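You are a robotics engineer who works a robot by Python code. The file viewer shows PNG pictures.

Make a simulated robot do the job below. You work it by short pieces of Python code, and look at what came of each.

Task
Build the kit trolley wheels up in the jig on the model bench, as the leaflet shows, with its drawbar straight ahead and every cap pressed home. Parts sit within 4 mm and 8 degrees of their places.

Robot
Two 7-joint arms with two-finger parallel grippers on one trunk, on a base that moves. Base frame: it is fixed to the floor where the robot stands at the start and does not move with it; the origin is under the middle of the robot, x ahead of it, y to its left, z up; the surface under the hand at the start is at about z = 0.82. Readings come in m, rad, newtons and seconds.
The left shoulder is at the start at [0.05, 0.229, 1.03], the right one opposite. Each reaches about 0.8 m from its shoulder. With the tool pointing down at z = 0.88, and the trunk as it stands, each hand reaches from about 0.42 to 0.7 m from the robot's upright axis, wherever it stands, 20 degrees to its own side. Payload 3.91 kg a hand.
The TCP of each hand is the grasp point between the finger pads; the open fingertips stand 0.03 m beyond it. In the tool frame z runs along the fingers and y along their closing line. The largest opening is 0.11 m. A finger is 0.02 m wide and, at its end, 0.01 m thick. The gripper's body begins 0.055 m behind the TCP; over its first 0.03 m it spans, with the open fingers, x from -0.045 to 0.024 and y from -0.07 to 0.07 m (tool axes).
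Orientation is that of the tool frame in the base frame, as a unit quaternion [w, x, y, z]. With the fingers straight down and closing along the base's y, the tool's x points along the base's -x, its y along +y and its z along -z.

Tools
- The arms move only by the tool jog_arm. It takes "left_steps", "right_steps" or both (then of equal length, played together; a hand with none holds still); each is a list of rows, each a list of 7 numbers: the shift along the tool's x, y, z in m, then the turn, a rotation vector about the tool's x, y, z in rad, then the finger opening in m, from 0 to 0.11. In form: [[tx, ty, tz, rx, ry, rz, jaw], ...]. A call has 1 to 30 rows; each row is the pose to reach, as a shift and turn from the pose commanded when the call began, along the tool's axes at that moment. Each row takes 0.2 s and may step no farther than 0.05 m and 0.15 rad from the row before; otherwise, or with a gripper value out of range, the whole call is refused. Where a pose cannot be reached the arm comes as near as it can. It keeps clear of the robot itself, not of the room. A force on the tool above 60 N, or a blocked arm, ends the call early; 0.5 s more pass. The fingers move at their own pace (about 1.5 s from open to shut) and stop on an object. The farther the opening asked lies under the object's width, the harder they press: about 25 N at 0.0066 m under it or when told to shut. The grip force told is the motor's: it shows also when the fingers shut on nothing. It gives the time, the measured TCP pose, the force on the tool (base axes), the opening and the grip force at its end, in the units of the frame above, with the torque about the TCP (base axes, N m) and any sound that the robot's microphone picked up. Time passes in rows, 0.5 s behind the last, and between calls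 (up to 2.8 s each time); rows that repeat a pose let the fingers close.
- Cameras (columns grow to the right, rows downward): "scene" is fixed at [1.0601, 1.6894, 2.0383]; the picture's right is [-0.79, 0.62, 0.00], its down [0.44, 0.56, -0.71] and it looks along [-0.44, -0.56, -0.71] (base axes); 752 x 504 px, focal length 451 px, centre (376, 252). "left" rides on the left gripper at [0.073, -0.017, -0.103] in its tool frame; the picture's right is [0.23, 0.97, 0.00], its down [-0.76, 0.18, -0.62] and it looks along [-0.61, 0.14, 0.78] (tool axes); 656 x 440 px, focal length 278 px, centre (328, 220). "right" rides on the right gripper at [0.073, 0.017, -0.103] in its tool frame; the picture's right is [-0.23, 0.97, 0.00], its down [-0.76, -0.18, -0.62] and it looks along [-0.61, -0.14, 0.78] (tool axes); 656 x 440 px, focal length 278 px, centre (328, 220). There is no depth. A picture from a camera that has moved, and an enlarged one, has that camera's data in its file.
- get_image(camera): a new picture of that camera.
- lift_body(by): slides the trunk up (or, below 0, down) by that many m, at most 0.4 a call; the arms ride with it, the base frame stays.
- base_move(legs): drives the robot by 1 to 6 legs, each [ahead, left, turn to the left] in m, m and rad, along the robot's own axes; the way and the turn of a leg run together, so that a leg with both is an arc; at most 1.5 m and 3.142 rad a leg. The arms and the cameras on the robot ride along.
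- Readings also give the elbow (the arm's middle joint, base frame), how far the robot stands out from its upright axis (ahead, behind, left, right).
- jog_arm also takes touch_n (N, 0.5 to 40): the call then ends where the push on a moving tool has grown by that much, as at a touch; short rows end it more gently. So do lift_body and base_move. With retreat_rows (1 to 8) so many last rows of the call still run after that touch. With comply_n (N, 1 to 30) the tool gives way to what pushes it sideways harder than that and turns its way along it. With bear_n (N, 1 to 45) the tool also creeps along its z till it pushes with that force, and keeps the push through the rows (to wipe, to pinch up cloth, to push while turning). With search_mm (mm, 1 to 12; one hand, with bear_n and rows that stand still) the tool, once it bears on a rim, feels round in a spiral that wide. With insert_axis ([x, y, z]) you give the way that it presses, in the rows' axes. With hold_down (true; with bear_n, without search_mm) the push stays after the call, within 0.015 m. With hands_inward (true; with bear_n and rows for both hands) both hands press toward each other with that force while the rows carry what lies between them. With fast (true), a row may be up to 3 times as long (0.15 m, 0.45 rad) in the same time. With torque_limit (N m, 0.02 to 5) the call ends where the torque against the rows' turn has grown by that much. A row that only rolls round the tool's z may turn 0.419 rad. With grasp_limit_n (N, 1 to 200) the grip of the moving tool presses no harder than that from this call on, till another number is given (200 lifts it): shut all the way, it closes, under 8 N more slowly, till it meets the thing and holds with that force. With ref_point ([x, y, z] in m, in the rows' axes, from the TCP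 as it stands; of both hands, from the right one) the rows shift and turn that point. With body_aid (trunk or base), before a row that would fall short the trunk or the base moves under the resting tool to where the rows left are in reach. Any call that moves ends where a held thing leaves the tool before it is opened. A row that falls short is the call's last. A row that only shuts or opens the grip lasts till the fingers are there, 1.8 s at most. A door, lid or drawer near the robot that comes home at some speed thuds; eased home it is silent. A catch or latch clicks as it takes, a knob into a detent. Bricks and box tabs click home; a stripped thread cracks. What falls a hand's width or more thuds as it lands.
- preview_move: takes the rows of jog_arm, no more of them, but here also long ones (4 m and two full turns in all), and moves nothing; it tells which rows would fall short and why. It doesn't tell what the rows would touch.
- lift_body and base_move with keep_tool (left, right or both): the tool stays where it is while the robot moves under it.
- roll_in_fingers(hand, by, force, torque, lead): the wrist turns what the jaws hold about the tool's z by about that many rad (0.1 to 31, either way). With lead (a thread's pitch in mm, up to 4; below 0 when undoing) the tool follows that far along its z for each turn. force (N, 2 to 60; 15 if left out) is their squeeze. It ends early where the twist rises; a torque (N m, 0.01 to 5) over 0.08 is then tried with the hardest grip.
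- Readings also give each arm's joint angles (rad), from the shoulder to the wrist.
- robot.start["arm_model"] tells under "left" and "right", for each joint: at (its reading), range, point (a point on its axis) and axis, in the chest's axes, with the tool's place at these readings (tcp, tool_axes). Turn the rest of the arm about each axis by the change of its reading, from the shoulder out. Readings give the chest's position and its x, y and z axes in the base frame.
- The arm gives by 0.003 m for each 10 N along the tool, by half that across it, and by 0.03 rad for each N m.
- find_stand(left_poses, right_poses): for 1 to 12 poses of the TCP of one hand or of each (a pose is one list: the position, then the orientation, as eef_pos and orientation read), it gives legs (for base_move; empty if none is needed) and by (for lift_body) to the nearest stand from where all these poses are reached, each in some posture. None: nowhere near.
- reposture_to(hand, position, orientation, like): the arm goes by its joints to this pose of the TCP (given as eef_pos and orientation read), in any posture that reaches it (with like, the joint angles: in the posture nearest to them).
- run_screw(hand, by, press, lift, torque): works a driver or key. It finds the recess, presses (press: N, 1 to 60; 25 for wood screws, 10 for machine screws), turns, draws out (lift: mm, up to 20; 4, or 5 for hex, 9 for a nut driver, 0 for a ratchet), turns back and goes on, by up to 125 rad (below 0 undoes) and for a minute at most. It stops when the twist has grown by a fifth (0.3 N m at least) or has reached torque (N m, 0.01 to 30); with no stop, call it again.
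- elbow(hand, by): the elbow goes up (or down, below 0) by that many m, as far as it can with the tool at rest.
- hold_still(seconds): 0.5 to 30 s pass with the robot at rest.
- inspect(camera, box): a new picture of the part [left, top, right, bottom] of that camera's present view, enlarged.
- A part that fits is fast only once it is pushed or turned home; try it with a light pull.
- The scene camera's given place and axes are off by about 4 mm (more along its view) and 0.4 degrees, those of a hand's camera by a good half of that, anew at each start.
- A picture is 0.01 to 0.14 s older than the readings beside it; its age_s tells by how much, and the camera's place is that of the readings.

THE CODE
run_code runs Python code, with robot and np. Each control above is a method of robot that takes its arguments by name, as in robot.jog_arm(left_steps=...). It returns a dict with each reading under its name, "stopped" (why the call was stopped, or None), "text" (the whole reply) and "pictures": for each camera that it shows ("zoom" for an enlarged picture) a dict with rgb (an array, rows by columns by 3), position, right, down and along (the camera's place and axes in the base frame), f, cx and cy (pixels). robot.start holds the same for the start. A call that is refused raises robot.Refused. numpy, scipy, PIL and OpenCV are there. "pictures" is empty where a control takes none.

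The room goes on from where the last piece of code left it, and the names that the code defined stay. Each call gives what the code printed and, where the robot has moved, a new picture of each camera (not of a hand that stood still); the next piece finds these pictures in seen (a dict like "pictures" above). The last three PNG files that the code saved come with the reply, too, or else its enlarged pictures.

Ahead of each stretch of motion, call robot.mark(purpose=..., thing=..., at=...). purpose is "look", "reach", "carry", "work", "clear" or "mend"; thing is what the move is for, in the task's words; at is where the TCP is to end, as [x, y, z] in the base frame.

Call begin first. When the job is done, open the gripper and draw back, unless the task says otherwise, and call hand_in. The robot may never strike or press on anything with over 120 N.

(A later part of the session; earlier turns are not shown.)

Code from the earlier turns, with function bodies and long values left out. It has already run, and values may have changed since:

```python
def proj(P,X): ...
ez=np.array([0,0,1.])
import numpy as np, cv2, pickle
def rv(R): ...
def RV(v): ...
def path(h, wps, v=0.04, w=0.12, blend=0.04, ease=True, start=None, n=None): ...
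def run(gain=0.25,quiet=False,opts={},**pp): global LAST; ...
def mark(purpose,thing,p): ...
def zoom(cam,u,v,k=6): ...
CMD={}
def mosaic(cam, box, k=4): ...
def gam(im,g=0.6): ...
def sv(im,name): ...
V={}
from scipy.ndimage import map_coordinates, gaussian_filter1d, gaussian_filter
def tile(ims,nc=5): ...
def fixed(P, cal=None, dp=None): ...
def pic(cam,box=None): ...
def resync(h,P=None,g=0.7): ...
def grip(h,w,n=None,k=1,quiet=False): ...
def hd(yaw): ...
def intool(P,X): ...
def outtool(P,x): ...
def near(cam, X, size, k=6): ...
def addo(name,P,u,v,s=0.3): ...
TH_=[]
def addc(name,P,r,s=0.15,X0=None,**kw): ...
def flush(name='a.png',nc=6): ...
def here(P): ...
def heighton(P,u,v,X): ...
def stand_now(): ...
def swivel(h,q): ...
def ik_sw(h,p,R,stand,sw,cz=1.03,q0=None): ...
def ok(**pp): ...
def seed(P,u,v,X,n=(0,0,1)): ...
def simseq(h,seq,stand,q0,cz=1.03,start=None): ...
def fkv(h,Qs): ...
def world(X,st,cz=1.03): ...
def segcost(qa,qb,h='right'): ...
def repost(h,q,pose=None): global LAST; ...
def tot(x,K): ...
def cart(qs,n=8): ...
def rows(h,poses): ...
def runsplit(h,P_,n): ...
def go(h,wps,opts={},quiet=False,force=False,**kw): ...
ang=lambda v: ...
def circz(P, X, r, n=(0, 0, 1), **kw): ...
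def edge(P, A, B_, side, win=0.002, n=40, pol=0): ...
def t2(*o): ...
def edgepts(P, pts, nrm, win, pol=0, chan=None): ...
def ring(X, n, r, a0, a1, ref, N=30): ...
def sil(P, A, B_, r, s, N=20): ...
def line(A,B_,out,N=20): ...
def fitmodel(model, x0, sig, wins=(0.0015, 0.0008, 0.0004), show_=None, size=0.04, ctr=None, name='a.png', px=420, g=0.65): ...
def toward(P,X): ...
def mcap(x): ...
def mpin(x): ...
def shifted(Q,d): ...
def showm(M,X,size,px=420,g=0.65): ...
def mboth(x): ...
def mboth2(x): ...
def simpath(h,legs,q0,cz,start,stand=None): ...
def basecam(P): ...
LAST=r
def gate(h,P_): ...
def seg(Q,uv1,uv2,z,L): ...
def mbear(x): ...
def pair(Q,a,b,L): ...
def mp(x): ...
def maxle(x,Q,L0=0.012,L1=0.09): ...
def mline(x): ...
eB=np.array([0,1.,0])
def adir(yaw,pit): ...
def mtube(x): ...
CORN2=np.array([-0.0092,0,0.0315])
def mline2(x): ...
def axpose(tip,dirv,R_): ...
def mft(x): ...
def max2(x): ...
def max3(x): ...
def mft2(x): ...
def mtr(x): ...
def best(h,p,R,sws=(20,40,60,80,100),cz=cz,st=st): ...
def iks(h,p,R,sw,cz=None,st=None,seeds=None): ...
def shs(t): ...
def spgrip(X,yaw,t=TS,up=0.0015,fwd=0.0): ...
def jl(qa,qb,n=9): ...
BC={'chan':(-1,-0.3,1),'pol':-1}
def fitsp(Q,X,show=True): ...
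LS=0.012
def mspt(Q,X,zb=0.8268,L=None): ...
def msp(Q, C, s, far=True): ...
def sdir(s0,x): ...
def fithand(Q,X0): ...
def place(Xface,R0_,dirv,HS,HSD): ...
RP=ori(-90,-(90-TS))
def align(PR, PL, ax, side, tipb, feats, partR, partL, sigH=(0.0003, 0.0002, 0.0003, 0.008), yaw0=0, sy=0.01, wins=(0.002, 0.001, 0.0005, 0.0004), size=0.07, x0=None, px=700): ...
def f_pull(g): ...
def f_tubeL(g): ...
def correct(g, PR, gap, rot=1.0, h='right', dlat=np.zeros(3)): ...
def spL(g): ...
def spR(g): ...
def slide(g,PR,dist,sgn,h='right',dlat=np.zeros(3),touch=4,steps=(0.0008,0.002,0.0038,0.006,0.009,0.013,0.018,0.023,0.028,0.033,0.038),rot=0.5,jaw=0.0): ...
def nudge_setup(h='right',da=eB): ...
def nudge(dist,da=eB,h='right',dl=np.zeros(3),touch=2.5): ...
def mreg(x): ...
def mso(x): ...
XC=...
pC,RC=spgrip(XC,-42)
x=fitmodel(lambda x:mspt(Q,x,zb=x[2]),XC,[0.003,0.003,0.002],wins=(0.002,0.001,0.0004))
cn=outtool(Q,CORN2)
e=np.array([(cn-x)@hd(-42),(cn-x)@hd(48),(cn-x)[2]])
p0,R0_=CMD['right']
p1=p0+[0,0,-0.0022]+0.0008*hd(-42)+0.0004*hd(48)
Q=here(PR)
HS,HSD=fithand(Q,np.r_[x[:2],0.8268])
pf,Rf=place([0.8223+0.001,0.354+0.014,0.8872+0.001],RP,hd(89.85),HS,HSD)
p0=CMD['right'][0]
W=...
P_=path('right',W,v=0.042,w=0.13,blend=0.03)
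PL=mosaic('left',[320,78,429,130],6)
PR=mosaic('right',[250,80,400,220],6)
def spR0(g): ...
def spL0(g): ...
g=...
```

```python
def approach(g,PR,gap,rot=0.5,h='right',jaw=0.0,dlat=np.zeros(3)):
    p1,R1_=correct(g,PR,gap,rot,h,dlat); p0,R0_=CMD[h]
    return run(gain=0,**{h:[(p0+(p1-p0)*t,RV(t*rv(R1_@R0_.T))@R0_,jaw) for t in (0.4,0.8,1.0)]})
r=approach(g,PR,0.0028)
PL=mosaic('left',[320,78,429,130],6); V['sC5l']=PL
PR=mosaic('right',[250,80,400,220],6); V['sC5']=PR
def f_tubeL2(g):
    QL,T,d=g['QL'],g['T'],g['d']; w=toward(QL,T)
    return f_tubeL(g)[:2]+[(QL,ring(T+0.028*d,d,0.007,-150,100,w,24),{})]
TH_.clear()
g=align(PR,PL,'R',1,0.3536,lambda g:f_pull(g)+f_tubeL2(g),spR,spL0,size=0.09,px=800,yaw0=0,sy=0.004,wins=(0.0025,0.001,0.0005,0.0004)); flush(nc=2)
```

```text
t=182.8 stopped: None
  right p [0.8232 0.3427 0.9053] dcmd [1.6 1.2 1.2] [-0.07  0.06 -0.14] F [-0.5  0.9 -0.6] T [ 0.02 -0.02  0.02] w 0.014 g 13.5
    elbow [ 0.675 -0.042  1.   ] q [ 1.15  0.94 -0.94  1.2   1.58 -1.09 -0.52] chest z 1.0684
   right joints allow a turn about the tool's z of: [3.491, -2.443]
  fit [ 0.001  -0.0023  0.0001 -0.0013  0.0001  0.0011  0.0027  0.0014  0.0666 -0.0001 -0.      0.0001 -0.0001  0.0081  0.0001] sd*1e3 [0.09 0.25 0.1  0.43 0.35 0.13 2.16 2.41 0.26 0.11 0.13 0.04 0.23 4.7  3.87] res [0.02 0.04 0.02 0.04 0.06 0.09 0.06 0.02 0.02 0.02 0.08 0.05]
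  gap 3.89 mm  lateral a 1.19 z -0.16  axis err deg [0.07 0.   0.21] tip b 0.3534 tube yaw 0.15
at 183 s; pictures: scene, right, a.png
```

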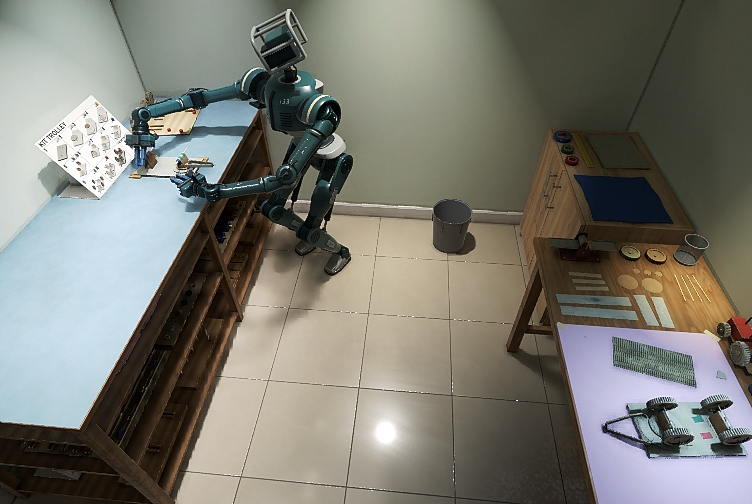

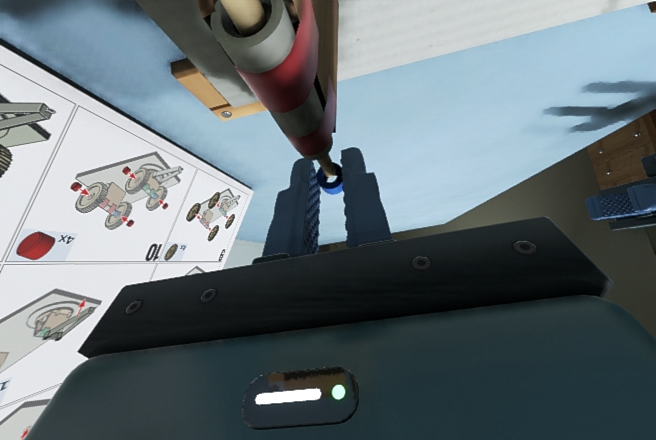

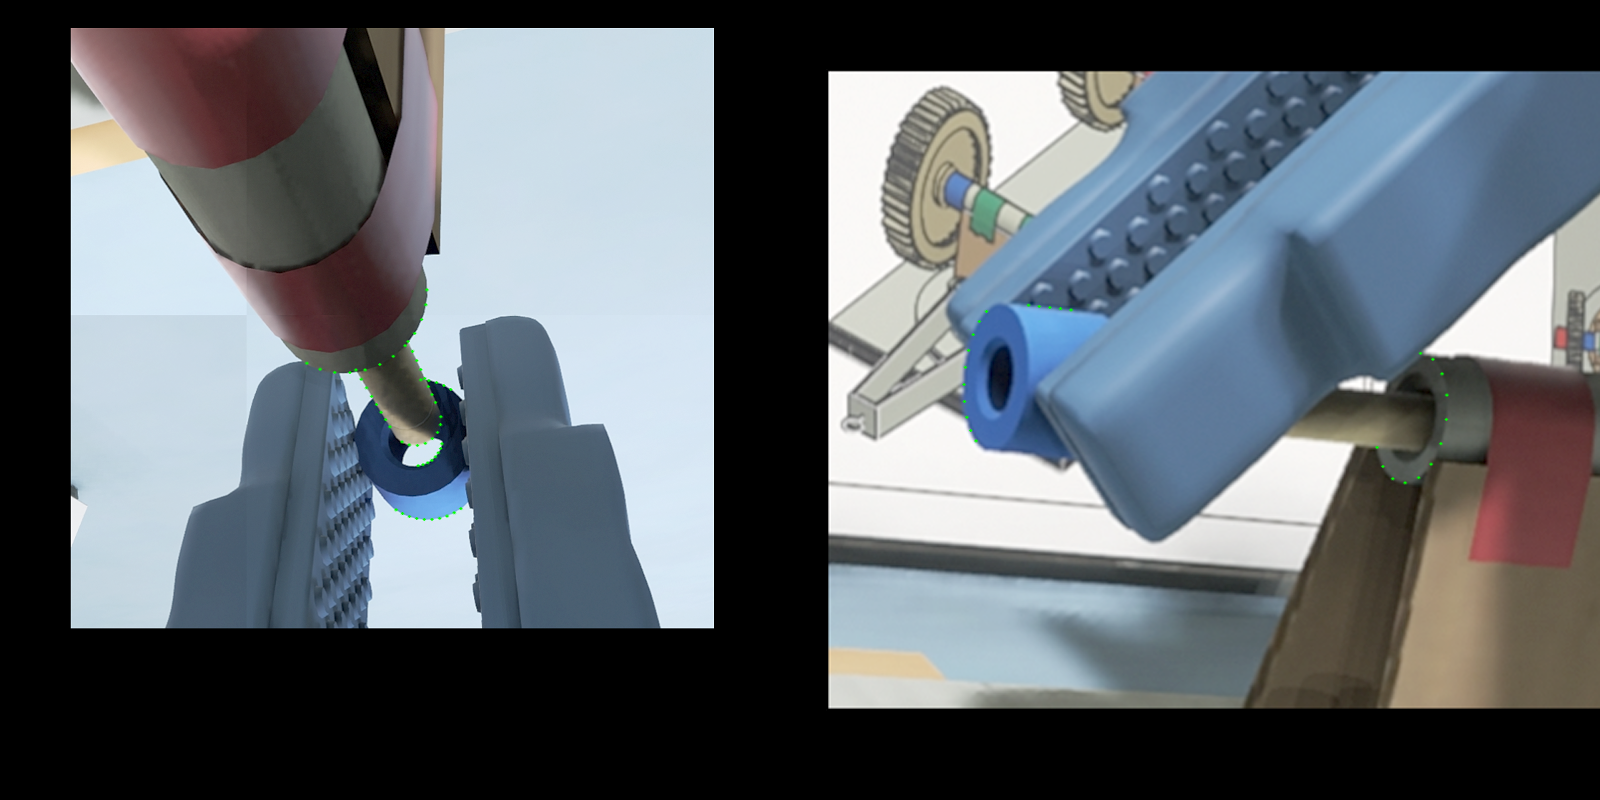

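```python
mark('work','blue spacer',CMD['right'][0]-0.023*eB)
r=slide(g,PR,0.023,-1,dlat=np.array([0,0,0.0002]),steps=(0.001,0.0025,0.0042,0.006,0.008,0.011,0.015,0.019))
PL=mosaic('left',[320,78,429,130],6); V['sC6l']=PL
PR=mosaic('right',[250,80,400,220],6); V['sC6']=PR
sv(tile([gam(PR['rgb'],0.7),np.vstack([gam(V['sC5l']['rgb'],0.7),gam(PL['rgb'],0.7)])],2),'a.png')
```

```text
t=185.0 stopped: None
  right p [0.8207 0.3187 0.9051] dcmd [-0.4 -0.3  0.3] [-0.03  0.01  0.06] F [ 0.8 -0.2  0.5] T [-0.02 -0.01  0.  ] w 0.014 g 13.4
    elbow [ 0.677 -0.067  1.002] q [ 1.11  1.02 -0.92  1.28  1.61 -1.09 -0.51] chest z 1.0684
   right joints allow a turn about the tool's z of: [3.491, -2.443]
at 185 s; pictures: scene, right, a.png
```

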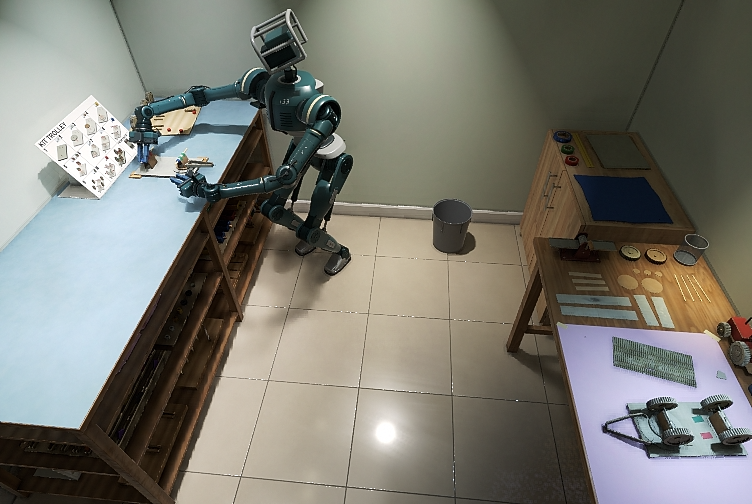

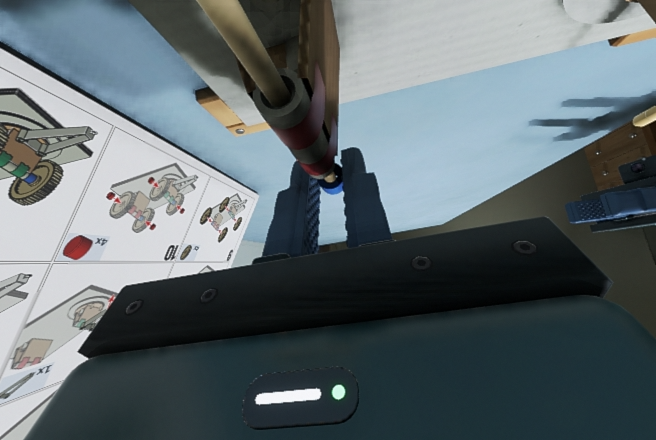

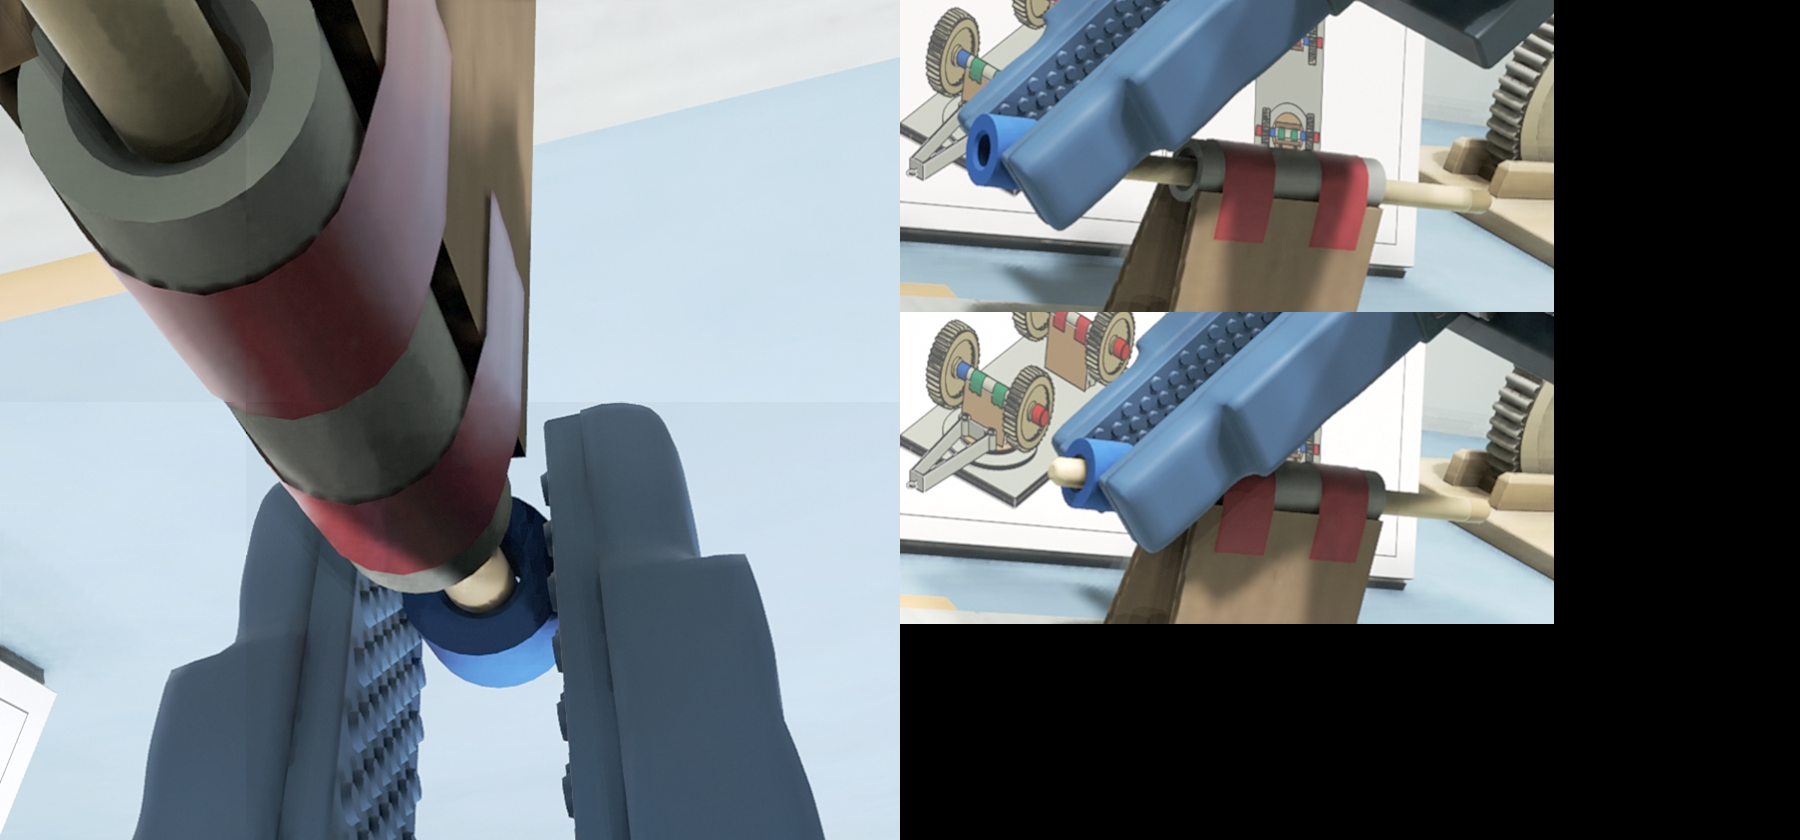

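```python
mark('work','blue spacer',CMD['right'][0]-0.002*eB+0.011*ez)
p0,R0_=CMD['right']; da=g['da']; p1=p0+0.0225*da+0.011*ez
r=run(gain=0,right=[(p0,R0_,0.021),(p0+0.004*da+0.003*ez,R0_,0.021),(p0+0.013*da+0.008*ez,R0_,0.021),(p0+0.020*da+0.0105*ez,R0_,0.021),(p1,R0_,0.021),(p1,R0_,0.021),(p1,R0_,0.0098)])
PL=mosaic('left',[320,78,429,130],6); PR=mosaic('right',[270,110,390,200],6)
sv(tile([gam(PR['rgb'],0.7),gam(PL['rgb'],0.7)],2),'a.png')
```

```text
t=187.3 stopped: None
  right p [0.821  0.342  0.9172] dcmd [-0.   0.5  1.4] [-0.05 -0.05 -0.07] F [-0.3  0.6 -1.3] T [-0.01  0.01 -0.02] w 0.01 g 0.0
    elbow [ 0.678 -0.044  1.004] q [ 1.17  0.95 -0.92  1.21  1.58 -1.12 -0.5 ] chest z 1.0684
   right joints allow a turn about the tool's z of: [3.491, -2.443]
at 187 s; pictures: scene, right, a.png
```

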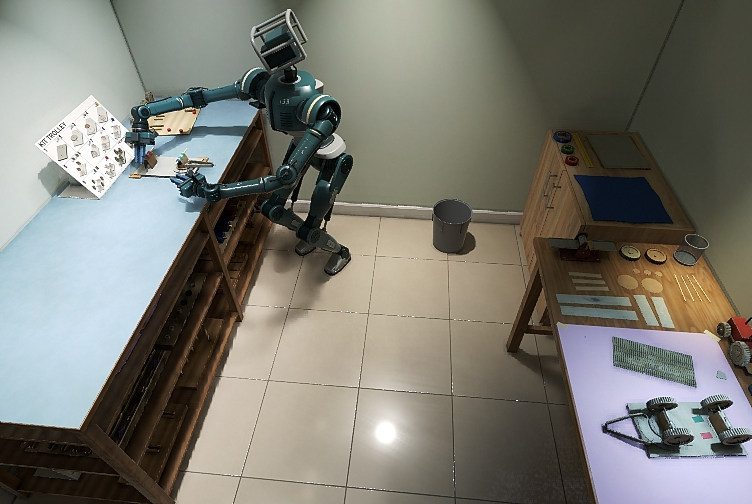

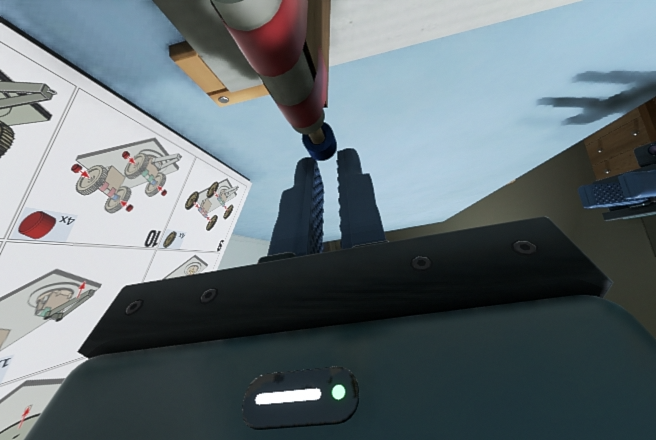

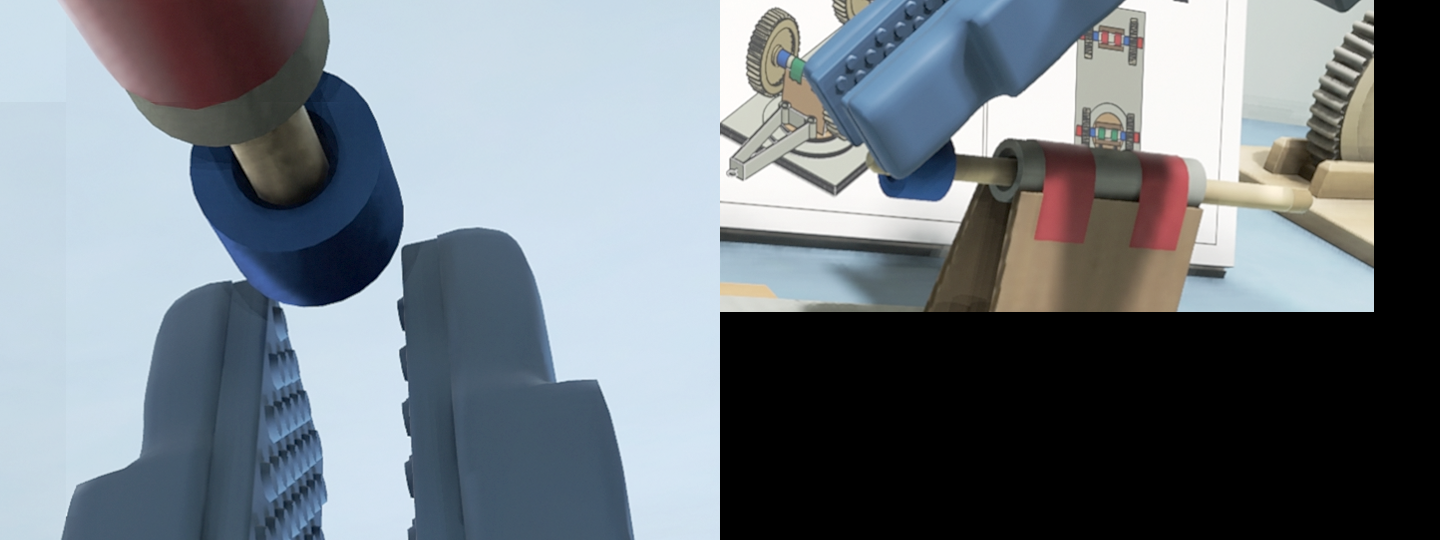

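```python
r=nudge(0.0255,da,dl=np.array([0.0007,0,-0.0005]))
PL=mosaic('left',[320,78,429,130],6); PR=mosaic('right',[270,110,390,200],6)
sv(tile([gam(PR['rgb'],0.7),gam(PL['rgb'],0.7)],2),'a.png')
SPB=np.array([1.0318,-0.1655,0.8268]); TB=53; pB,RB_=spgrip(SPB,8,t=TB,fwd=-0.002); hB=pB+[0,0,0.025]-0.022*hd(8)
p0,R0_=CMD['right']
W=[(p0+[0,0.003,0.045],None,0.0098),(np.array([0.88,0.08,0.965]),RV(0.5*rv(RB_@R0_.T))@R0_,0.026),(hB+[-0.02,0.015,0.025],RB_,0.026),(hB,RB_,0.026)]
P_=path('right',W,v=0.043,w=0.13,blend=0.03); good=ok(right=P_) and gate('right',P_); print(len(P_),good)
print(np.round([np.r_[p+R@CORN2,p+R@[0,0.07,-0.055],p+R@[0,-0.07,-0.055]] for p,R,j in P_],3))
```

```text
t=189.3 stopped: stopped in row 7 (right hand): the force on the tool changed by as much as was asked; the commanded pose now lies on the row's line, as far along as the tool got
  right p [0.8215 0.3199 0.9136] dcmd [-0.3  3.9 -1.7] [-0.07 -0.09  0.03] F [-0.  -0.4  0.2] T [0.02 0.03 0.03] w 0.0101 g 0.0
    elbow [ 0.677 -0.065  1.004] q [ 1.13  1.01 -0.9   1.28  1.6  -1.11 -0.51] chest z 1.0684
   right joints allow a turn about the tool's z of: [3.491, -2.443] | heard: pop | stopped in row 7 (right hand): the force on the tool changed by as much as was asked; the commanded pose now lies on the row's line, as far along as the tool got
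  model right rows 21 elbow min b -0.294 min z 1.01 margin 0.53 err 0.0000 [ 1.02  1.91 -1.52  1.41  1.09 -0.32 -2.26]
21 True
[[ 0.821  0.349  0.91   0.752  0.284  0.969  0.892  0.284  0.968]
 [ 0.823  0.345  0.933  0.753  0.279  0.991  0.893  0.282  0.993]
 [ 0.828  0.321  0.94   0.758  0.255  0.997  0.897  0.267  1.008]
 [ 0.834  0.292  0.939  0.765  0.225  0.995  0.902  0.247  1.016]
 [ 0.841  0.262  0.938  0.772  0.194  0.993  0.905  0.228  1.023]
 [ 0.848  0.232  0.937  0.78   0.162  0.992  0.907  0.208  1.029]
 [ 0.855  0.202  0.936  0.788  0.131  0.991  0.908  0.189  1.034]
 [ 0.863  0.172  0.936  0.796  0.1    0.99   0.908  0.169  1.038]
 [ 0.87   0.142  0.935  0.805  0.069  0.989  0.907  0.15   1.041]
 [ 0.878  0.112  0.935  0.814  0.038  0.989  0.906  0.129  1.042]
 [ 0.888  0.082  0.932  0.825  0.007  0.985  0.905  0.109  1.039]
 [ 0.9    0.053  0.925  0.838 -0.023  0.979  0.906  0.088  1.031]
 [ 0.912  0.024  0.918  0.851 -0.053  0.972  0.907  0.066  1.021]
 [ 0.924 -0.005  0.911  0.865 -0.083  0.965  0.908  0.043  1.01 ]
 [ 0.936 -0.034  0.904  0.878 -0.112  0.959  0.908  0.019  0.998]
 [ 0.948 -0.063  0.898  0.892 -0.141  0.954  0.909 -0.006  0.985]
 [ 0.961 -0.091  0.891  0.905 -0.17   0.948  0.91  -0.032  0.971]
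 [ 0.973 -0.12   0.885  0.919 -0.198  0.943  0.912 -0.059  0.956]
 [ 0.987 -0.147  0.877  0.933 -0.225  0.936  0.917 -0.086  0.94 ]
 [ 1.    -0.163  0.863  0.947 -0.241  0.923  0.927 -0.102  0.923]
 [ 1.008 -0.169  0.853  0.955 -0.247  0.913  0.935 -0.108  0.913]]
at 189 s; pictures: scene, right, a.png
```

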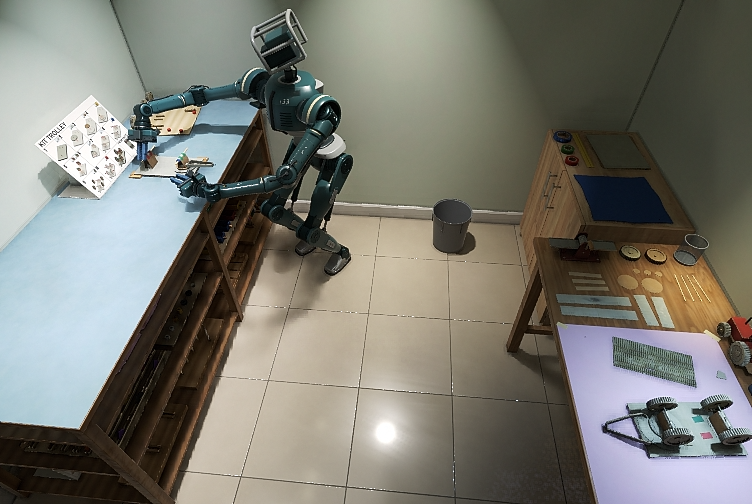

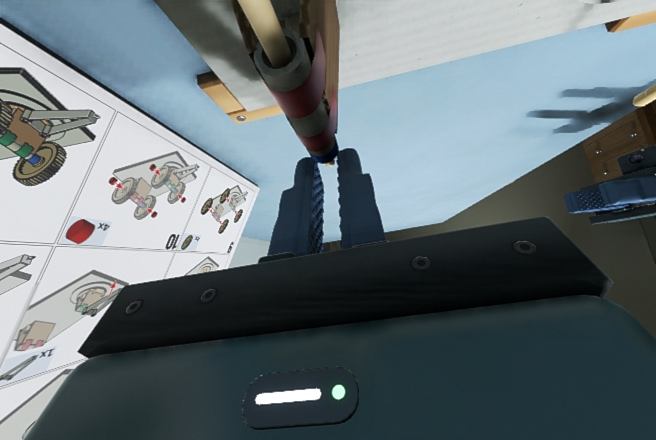

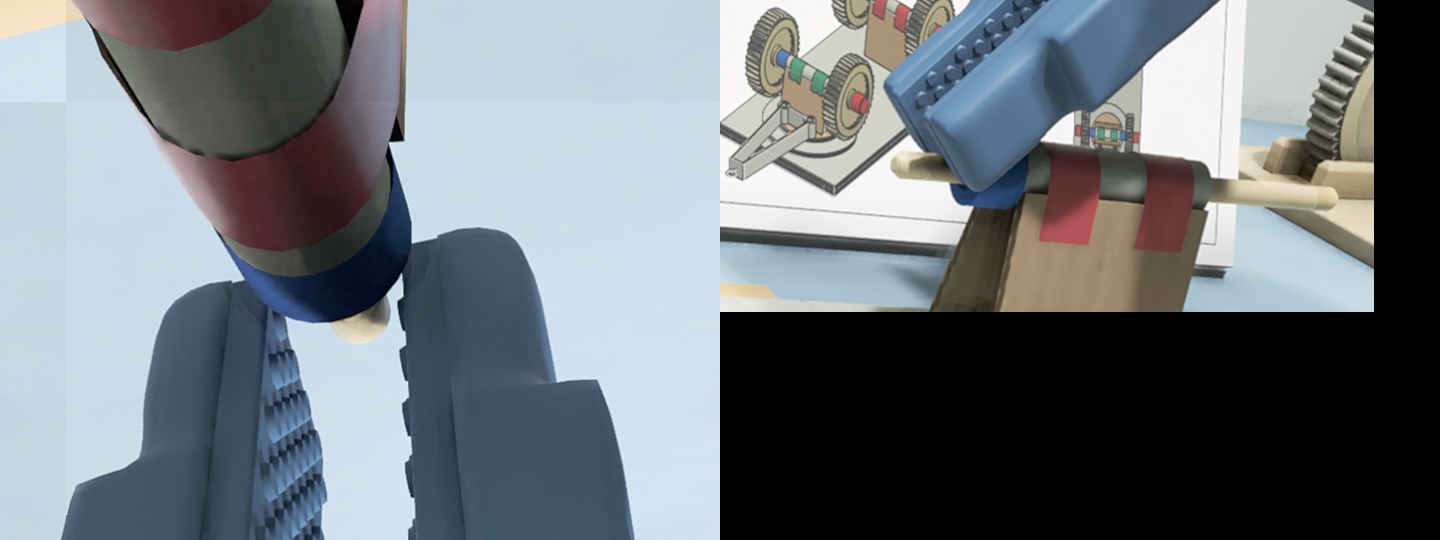

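```python
PL=mosaic('left',[320,85,429,158],6); V['pop_l']=PL
S=pic('scene'); u,v=proj(S,[0.80,0.30,0.86]); Z=zoom('scene',u,v,8); 
sv(gam(PL['rgb'],0.7),'a.png'); sv(gam(Z['rgb'],0.7),'b.png')
PRw=mosaic('right',[190,0,400,170],4); V['pop_r']=PRw; sv(gam(PRw['rgb'],0.6),'c.png')
print(LAST['text'][-400:])
```

```text
): [-0.289, 0.214]
robot x, y, heading: [0.1413, -0.0811, 0.202]
stands out: [0.665, 0.295, 0.33, 0.551]
chest position: [0.1382, -0.0796, 1.0684]
chest axes: [[0.9787, 0.2053, 0.0], [-0.2053, 0.9787, 0.0], [-0.0001, 0.0, 1.0]]
heard: pop
stopped in row 7 (right hand): the force on the tool changed by as much as was asked; the commanded pose now lies on the row's line, as far along as the tool got
at 189 s; pictures: a.png, b.png, c.png
```

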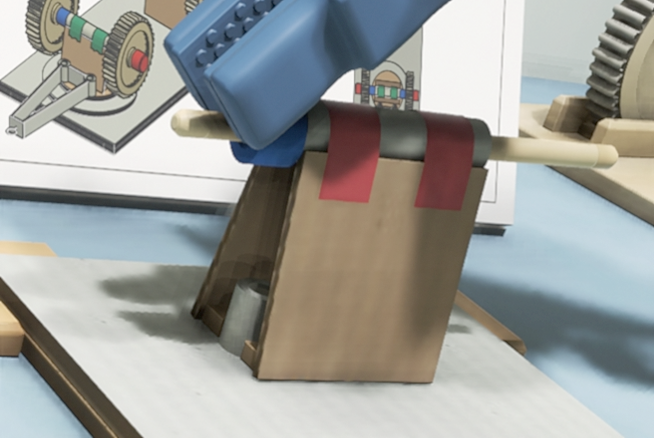

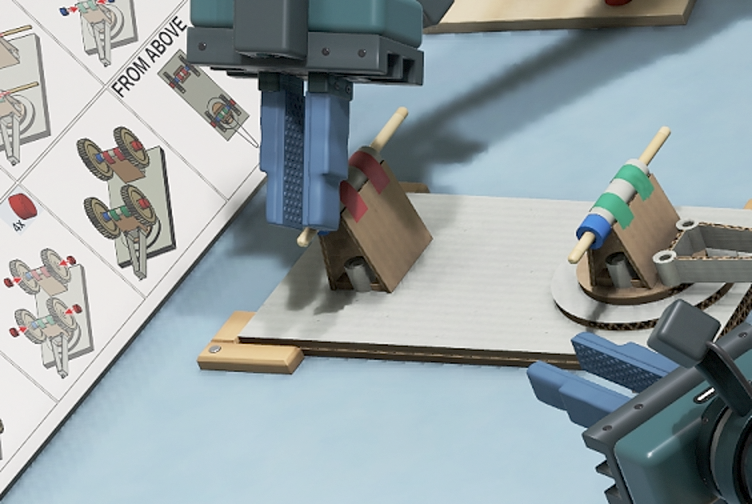

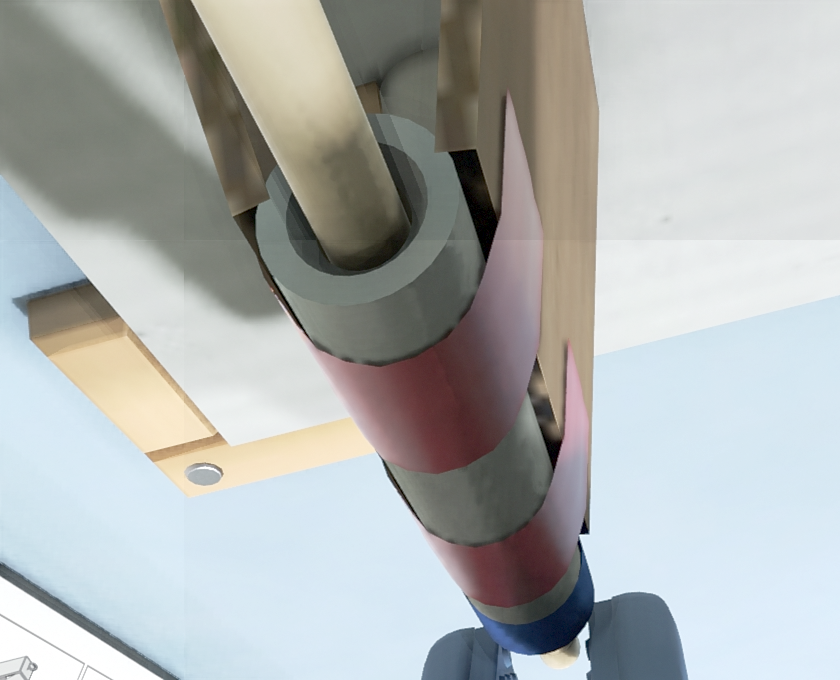

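```python
for k in ['l15','l16','l17','l18','l19','l20','rear_l','sC6l','pop_l']:
    P=V[k]; s=P['f']/277.9; print(k,P['rgb'].shape,round(s,2),'box',np.round([328-P['cx']/s,220-P['cy']/s,328+(P['rgb'].shape[1]-P['cx'])/s,220+(P['rgb'].shape[0]-P['cy'])/s]),np.round(fixed(P)['position'],4))
def rebox(P,box,k):
    s=P['f']/277.9; l0,t0=328-P['cx']/s,220-P['cy']/s; m=k/s
    M=np.array([[m,0,(l0-box[0])*k+(m-1)/2],[0,m,(t0-box[1])*k+(m-1)/2]]); return cv2.warpAffine(P['rgb'],M,((box[2]-box[0])*k,(box[3]-box[1])*k),flags=cv2.INTER_CUBIC)
PLw=mosaic('left',[300,85,500,225],6); V['pop_lw']=PLw
bx=[300,85,500,225]
a=rebox(V['l18'],bx,6); b=rebox(PLw,bx,6)
ga,gb=[cv2.cvtColor(gam(i,0.7),cv2.COLOR_RGB2GRAY) for i in (a,b)]
sv(np.stack([ga,gb,gb],2),'a.png'); sv(a,'b.png')
```

```text
l15 (438, 654, 3) 6.0 box [380.  80. 489. 153.] [0.4495 0.5441 1.0821]
l16 (750, 950, 3) 5.0 box [370.  70. 560. 220.] [0.4494 0.5439 1.0823]
l17 (1175, 1475, 3) 5.0 box [295.  70. 590. 305.] [0.4864 0.5613 0.9927]
l18 (480, 654, 3) 6.0 box [355.  70. 464. 150.] [0.4864 0.5613 0.9927]
l19 (480, 780, 3) 6.0 box [325.  70. 455. 150.] [0.4865 0.5613 0.9926]
l20 (438, 654, 3) 6.0 box [325.  80. 434. 153.] [0.4864 0.5613 0.9927]
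rear_l (300, 660, 3) 6.0 box [330.  80. 440. 130.] [0.4865 0.5612 0.9927]
sC6l (312, 654, 3) 6.0 box [320.  78. 429. 130.] [0.4865 0.5612 0.9927]
pop_l (438, 654, 3) 6.0 box [320.  85. 429. 158.] [0.4865 0.5611 0.9927]
at 189 s; pictures: a.png, b.png
```

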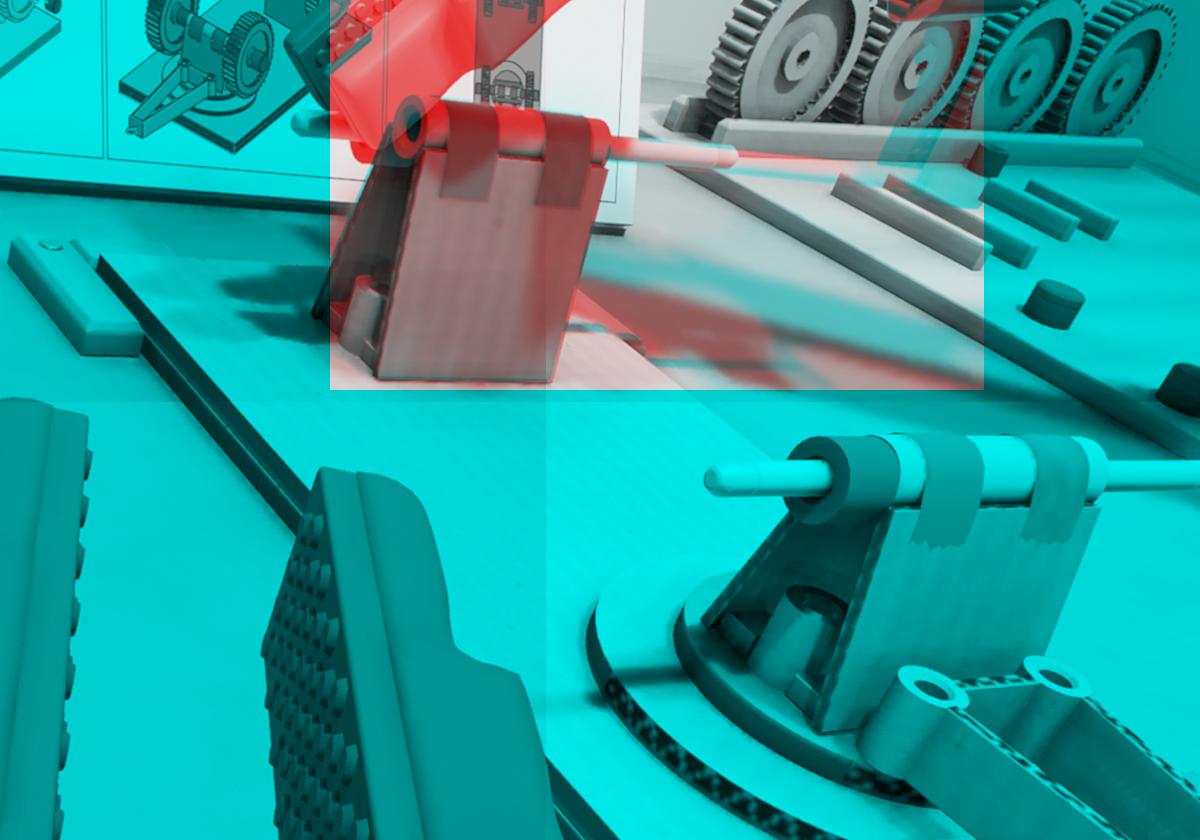

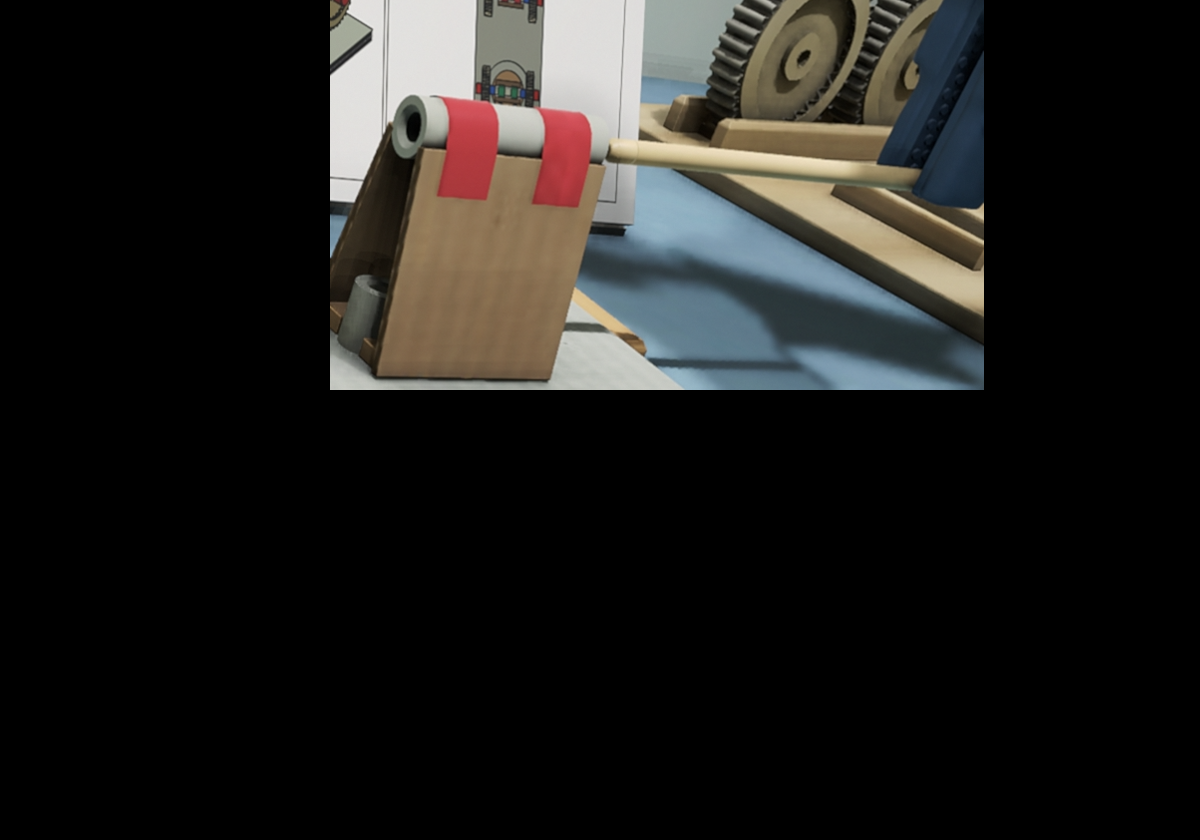

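```python
a=rebox(V['l17'],bx,6); b=rebox(PLw,bx,6); c=rebox(V['l20'],bx,6); d_=rebox(V['sA9l'],bx,6)
def gr(i):
    g_=np.sqrt(cv2.cvtColor(i,cv2.COLOR_RGB2GRAY).astype(np.float32)+2); g_=gaussian_filter(g_,1.2); return np.hypot(*np.gradient(g_)).astype(np.float32)
def tm(A_,B__,u,v,w=22,s=12):
    T=A_[v-w:v+w,u-w:u+w]; S_=B__[v-w-s:v+w+s,u-w-s:u+w+s]; R_=cv2.matchTemplate(S_,T,cv2.TM_CCOEFF_NORMED); j,i=np.unravel_index(R_.argmax(),R_.shape)
    def sub(m,c_,p): return 0.5*(m-p)/(m-2*c_+p)
    if 0<i<2*s and 0<j<2*s: return np.round([i-s+sub(*R_[j,i-1:i+2]),j-s+sub(*R_[j-1:j+2,i]),R_.max()],2)
    return None
GA,GB,GC,GD=gr(a),gr(b),gr(c),gr(d_)
for nm,(u,v) in {'leaflet':(625,215),'jig':(85,340),'jig screw':(50,250),'plate corner':(105,262),'rear foot L':(378,370),'rear foot R':(550,372),'rear far foot':(318,310),'rear top R':(600,160),'tape':(540,200),'rack':(730,130),'front foot':(818,725),'drawbar eye':(930,685),'disc':(600,620)}.items():
    print('%-14s'%nm,'vs l17',tm(GA,GB,u,v),' vs l20',tm(GC,GB,u,v) if 170<u<780 and v<380 else '',' vs sA9',tm(GD,GB,u,v) if u>550 and 310<v<660 else '')
sv(np.vstack([gam(a,0.7)[60:420,:700],gam(b,0.7)[60:420,:700]]),'a.png')
```

```text
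leaflet        vs l17 [ 1.09 -0.84  0.97]  vs l20 [-0.42  0.22  0.95]  vs sA9 
jig            vs l17 [ 0.99 -0.28  0.93]  vs l20   vs sA9 
jig screw      vs l17 [ 0.32 -0.77  0.95]  vs l20   vs sA9 
plate corner   vs l17 [2.16 0.79 0.99]  vs l20   vs sA9 
rear foot L    vs l17 [2.25 1.6  0.93]  vs l20 [6.26 2.61 0.94]  vs sA9 
rear foot R    vs l17 [3.39 1.84 0.89]  vs l20 [6.77 2.92 0.93]  vs sA9 
rear far foot  vs l17 [2.73 1.29 0.81]  vs l20 [6.27 3.18 0.77]  vs sA9 
rear top R     vs l17 [3.5  2.59 0.63]  vs l20 [7.8  0.14 0.55]  vs sA9 
tape           vs l17 [2.48 2.33 0.76]  vs l20 [6.43 3.64 0.76]  vs sA9 
rack           vs l17 [ 1.19 -0.51  0.9 ]  vs l20 [-0.89  0.16  0.88]  vs sA9 
front foot     vs l17 [1.73 2.29 0.96]  vs l20   vs sA9 
drawbar eye    vs l17 [2.45 2.7  0.94]  vs l20   vs sA9 
disc           vs l17 [3.58 1.71 0.97]  vs l20   vs sA9 [5.9  0.7  0.99]
at 189 s; pictures: a.png
```

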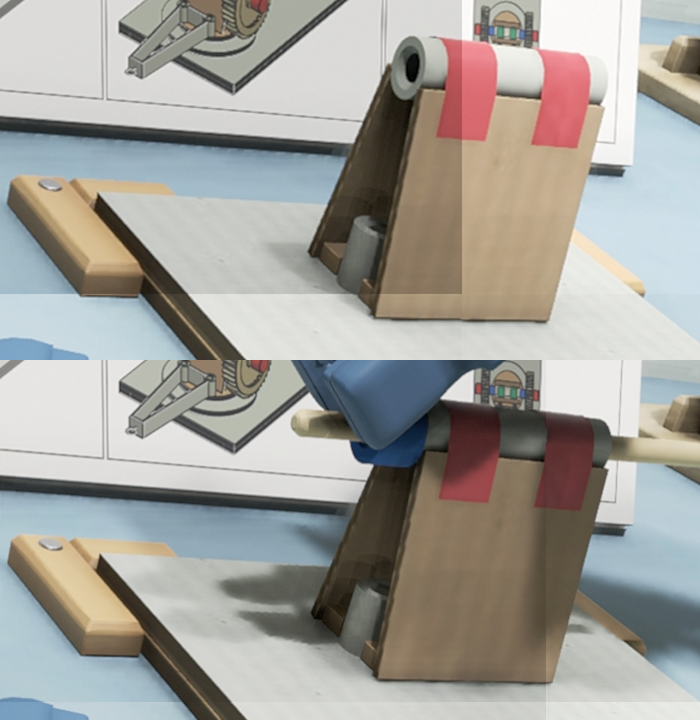

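```python
PR=pic('right'); Q=here(PR); p0,R0_=CMD['right']; K2=np.array([0.0097,0,0.0305])
k2=p0+R0_@K2; print('K2',k2)
tgt=np.array([0.8215,0.2868,0.8945+0.004]); p1=tgt-R0_@K2
mark('mend','red bearer',p1-0.005*ez)
P_=path('right',[(p0+[0,0.002,0.017],None,0.0098),(p1+[0,0.012,0.003],None,0.0),(p1,None,0.0)],v=0.018,blend=0.008)
print(np.round([p+R@K2 for p,R,j in P_],4))
r=run(gain=0,right=P_)
PL=mosaic('left',[320,78,429,150],6); PR=mosaic('right',[270,110,390,200],6); V['pop_l2']=PL
sv(tile([gam(PR['rgb'],0.7),gam(PL['rgb'],0.7)],2),'a.png')
```

```text
K2 [0.82255312 0.33163054 0.88389729]
[[0.8226 0.3322 0.889 ]
 [0.8225 0.3314 0.8984]
 [0.8221 0.3186 0.9012]
 [0.8216 0.3029 0.9013]
 [0.8215 0.2918 0.8998]
 [0.8215 0.2868 0.8985]]
t=190.9 stopped: None
  right p [0.8204 0.2737 0.9305] dcmd [-1.2  0.1  2.8] [ 0.06 -0.05  0.06] F [0.4 0.6 0.6] T [-0.01 -0.01  0.01] w 0.0003 g 12.5
    elbow [ 0.671 -0.107  1.015] q [ 1.07  1.15 -0.86  1.4   1.67 -1.13 -0.51] chest z 1.0684
   right joints allow a turn about the tool's z of: [3.491, -2.443]
at 191 s; pictures: scene, right, a.png
```

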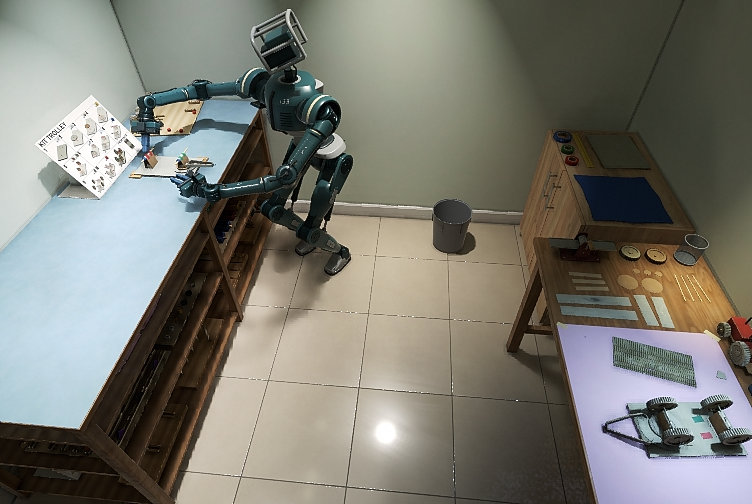

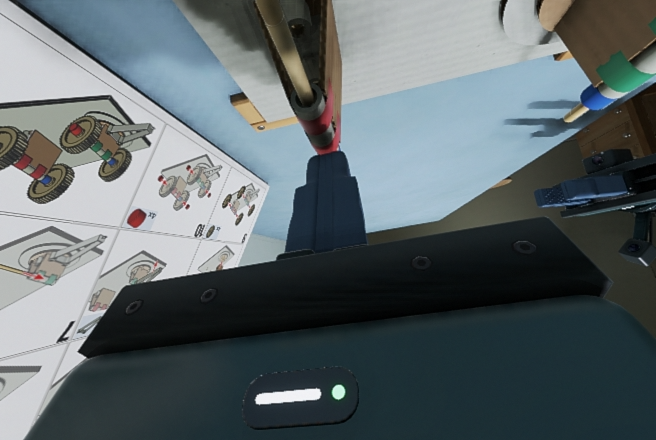

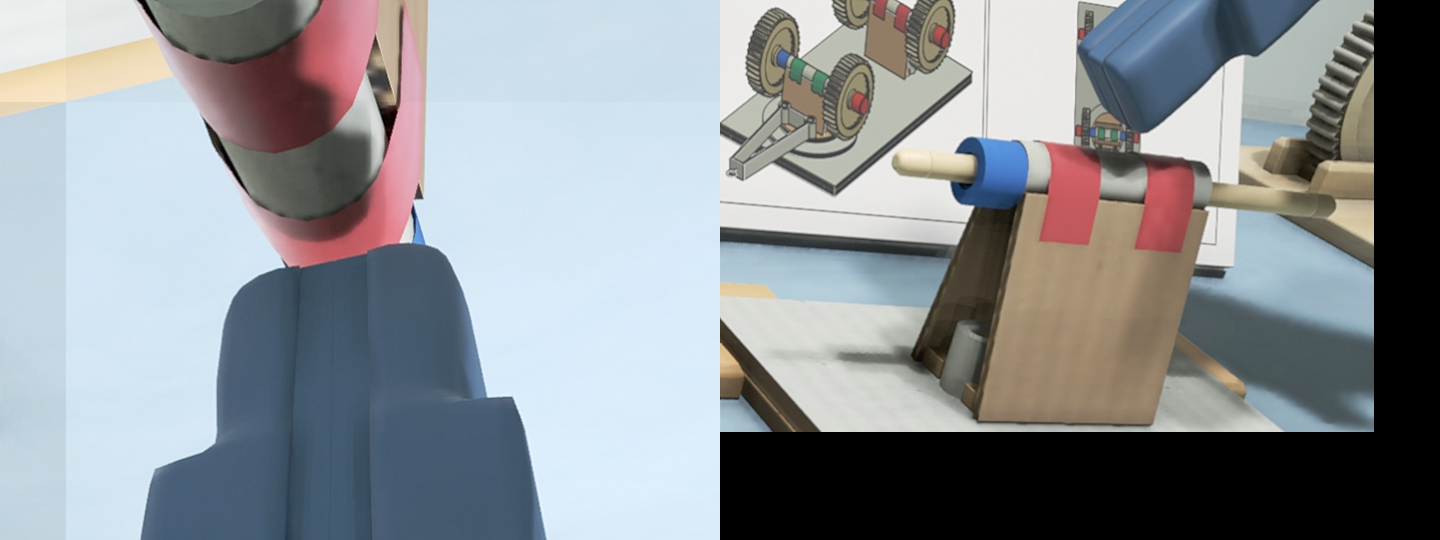

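```python
p0,R0_=CMD['right']
zs_=[0.002,0.004,0.0052,0.006,0.0067,0.0074,0.0081,0.0088,0.0095,0.0102,0.0109,0.0116,0.0123]
P_=[(p0+[0.0005,0.25*max(0,z-0.0065),-z],R0_,0.0) for z in zs_]
r=run(gain=0,opts={'touch_n':8},right=P_)
PL=mosaic('left',[320,78,429,150],6); V['pop_l3']=PL; sv(gam(PL['rgb'],0.7),'a.png')
```

```text
t=194.0 stopped: stopped in row 13 (right hand): the force on the tool changed by as much as was asked; the commanded pose now lies on the row's line, as far along as the tool got
  right p [0.8208 0.2739 0.924 ] dcmd [-1.3 -1.2  8.6] [ 0.68 -0.16  0.  ] F [0.2 0.7 3. ] T [ 0.08 -0.01  0.01] w 0.0003 g 12.4
    elbow [ 0.672 -0.11   1.013] q [ 1.05  1.16 -0.85  1.4   1.68 -1.1  -0.52] chest z 1.0683
   right joints allow a turn about the tool's z of: [3.491, -2.443] | heard: snap | stopped in row 13 (right hand): the force on the tool changed by as much as was asked; the commanded pose now lies on the row's line, as far along as the tool got
at 194 s; pictures: scene, right, a.png
```

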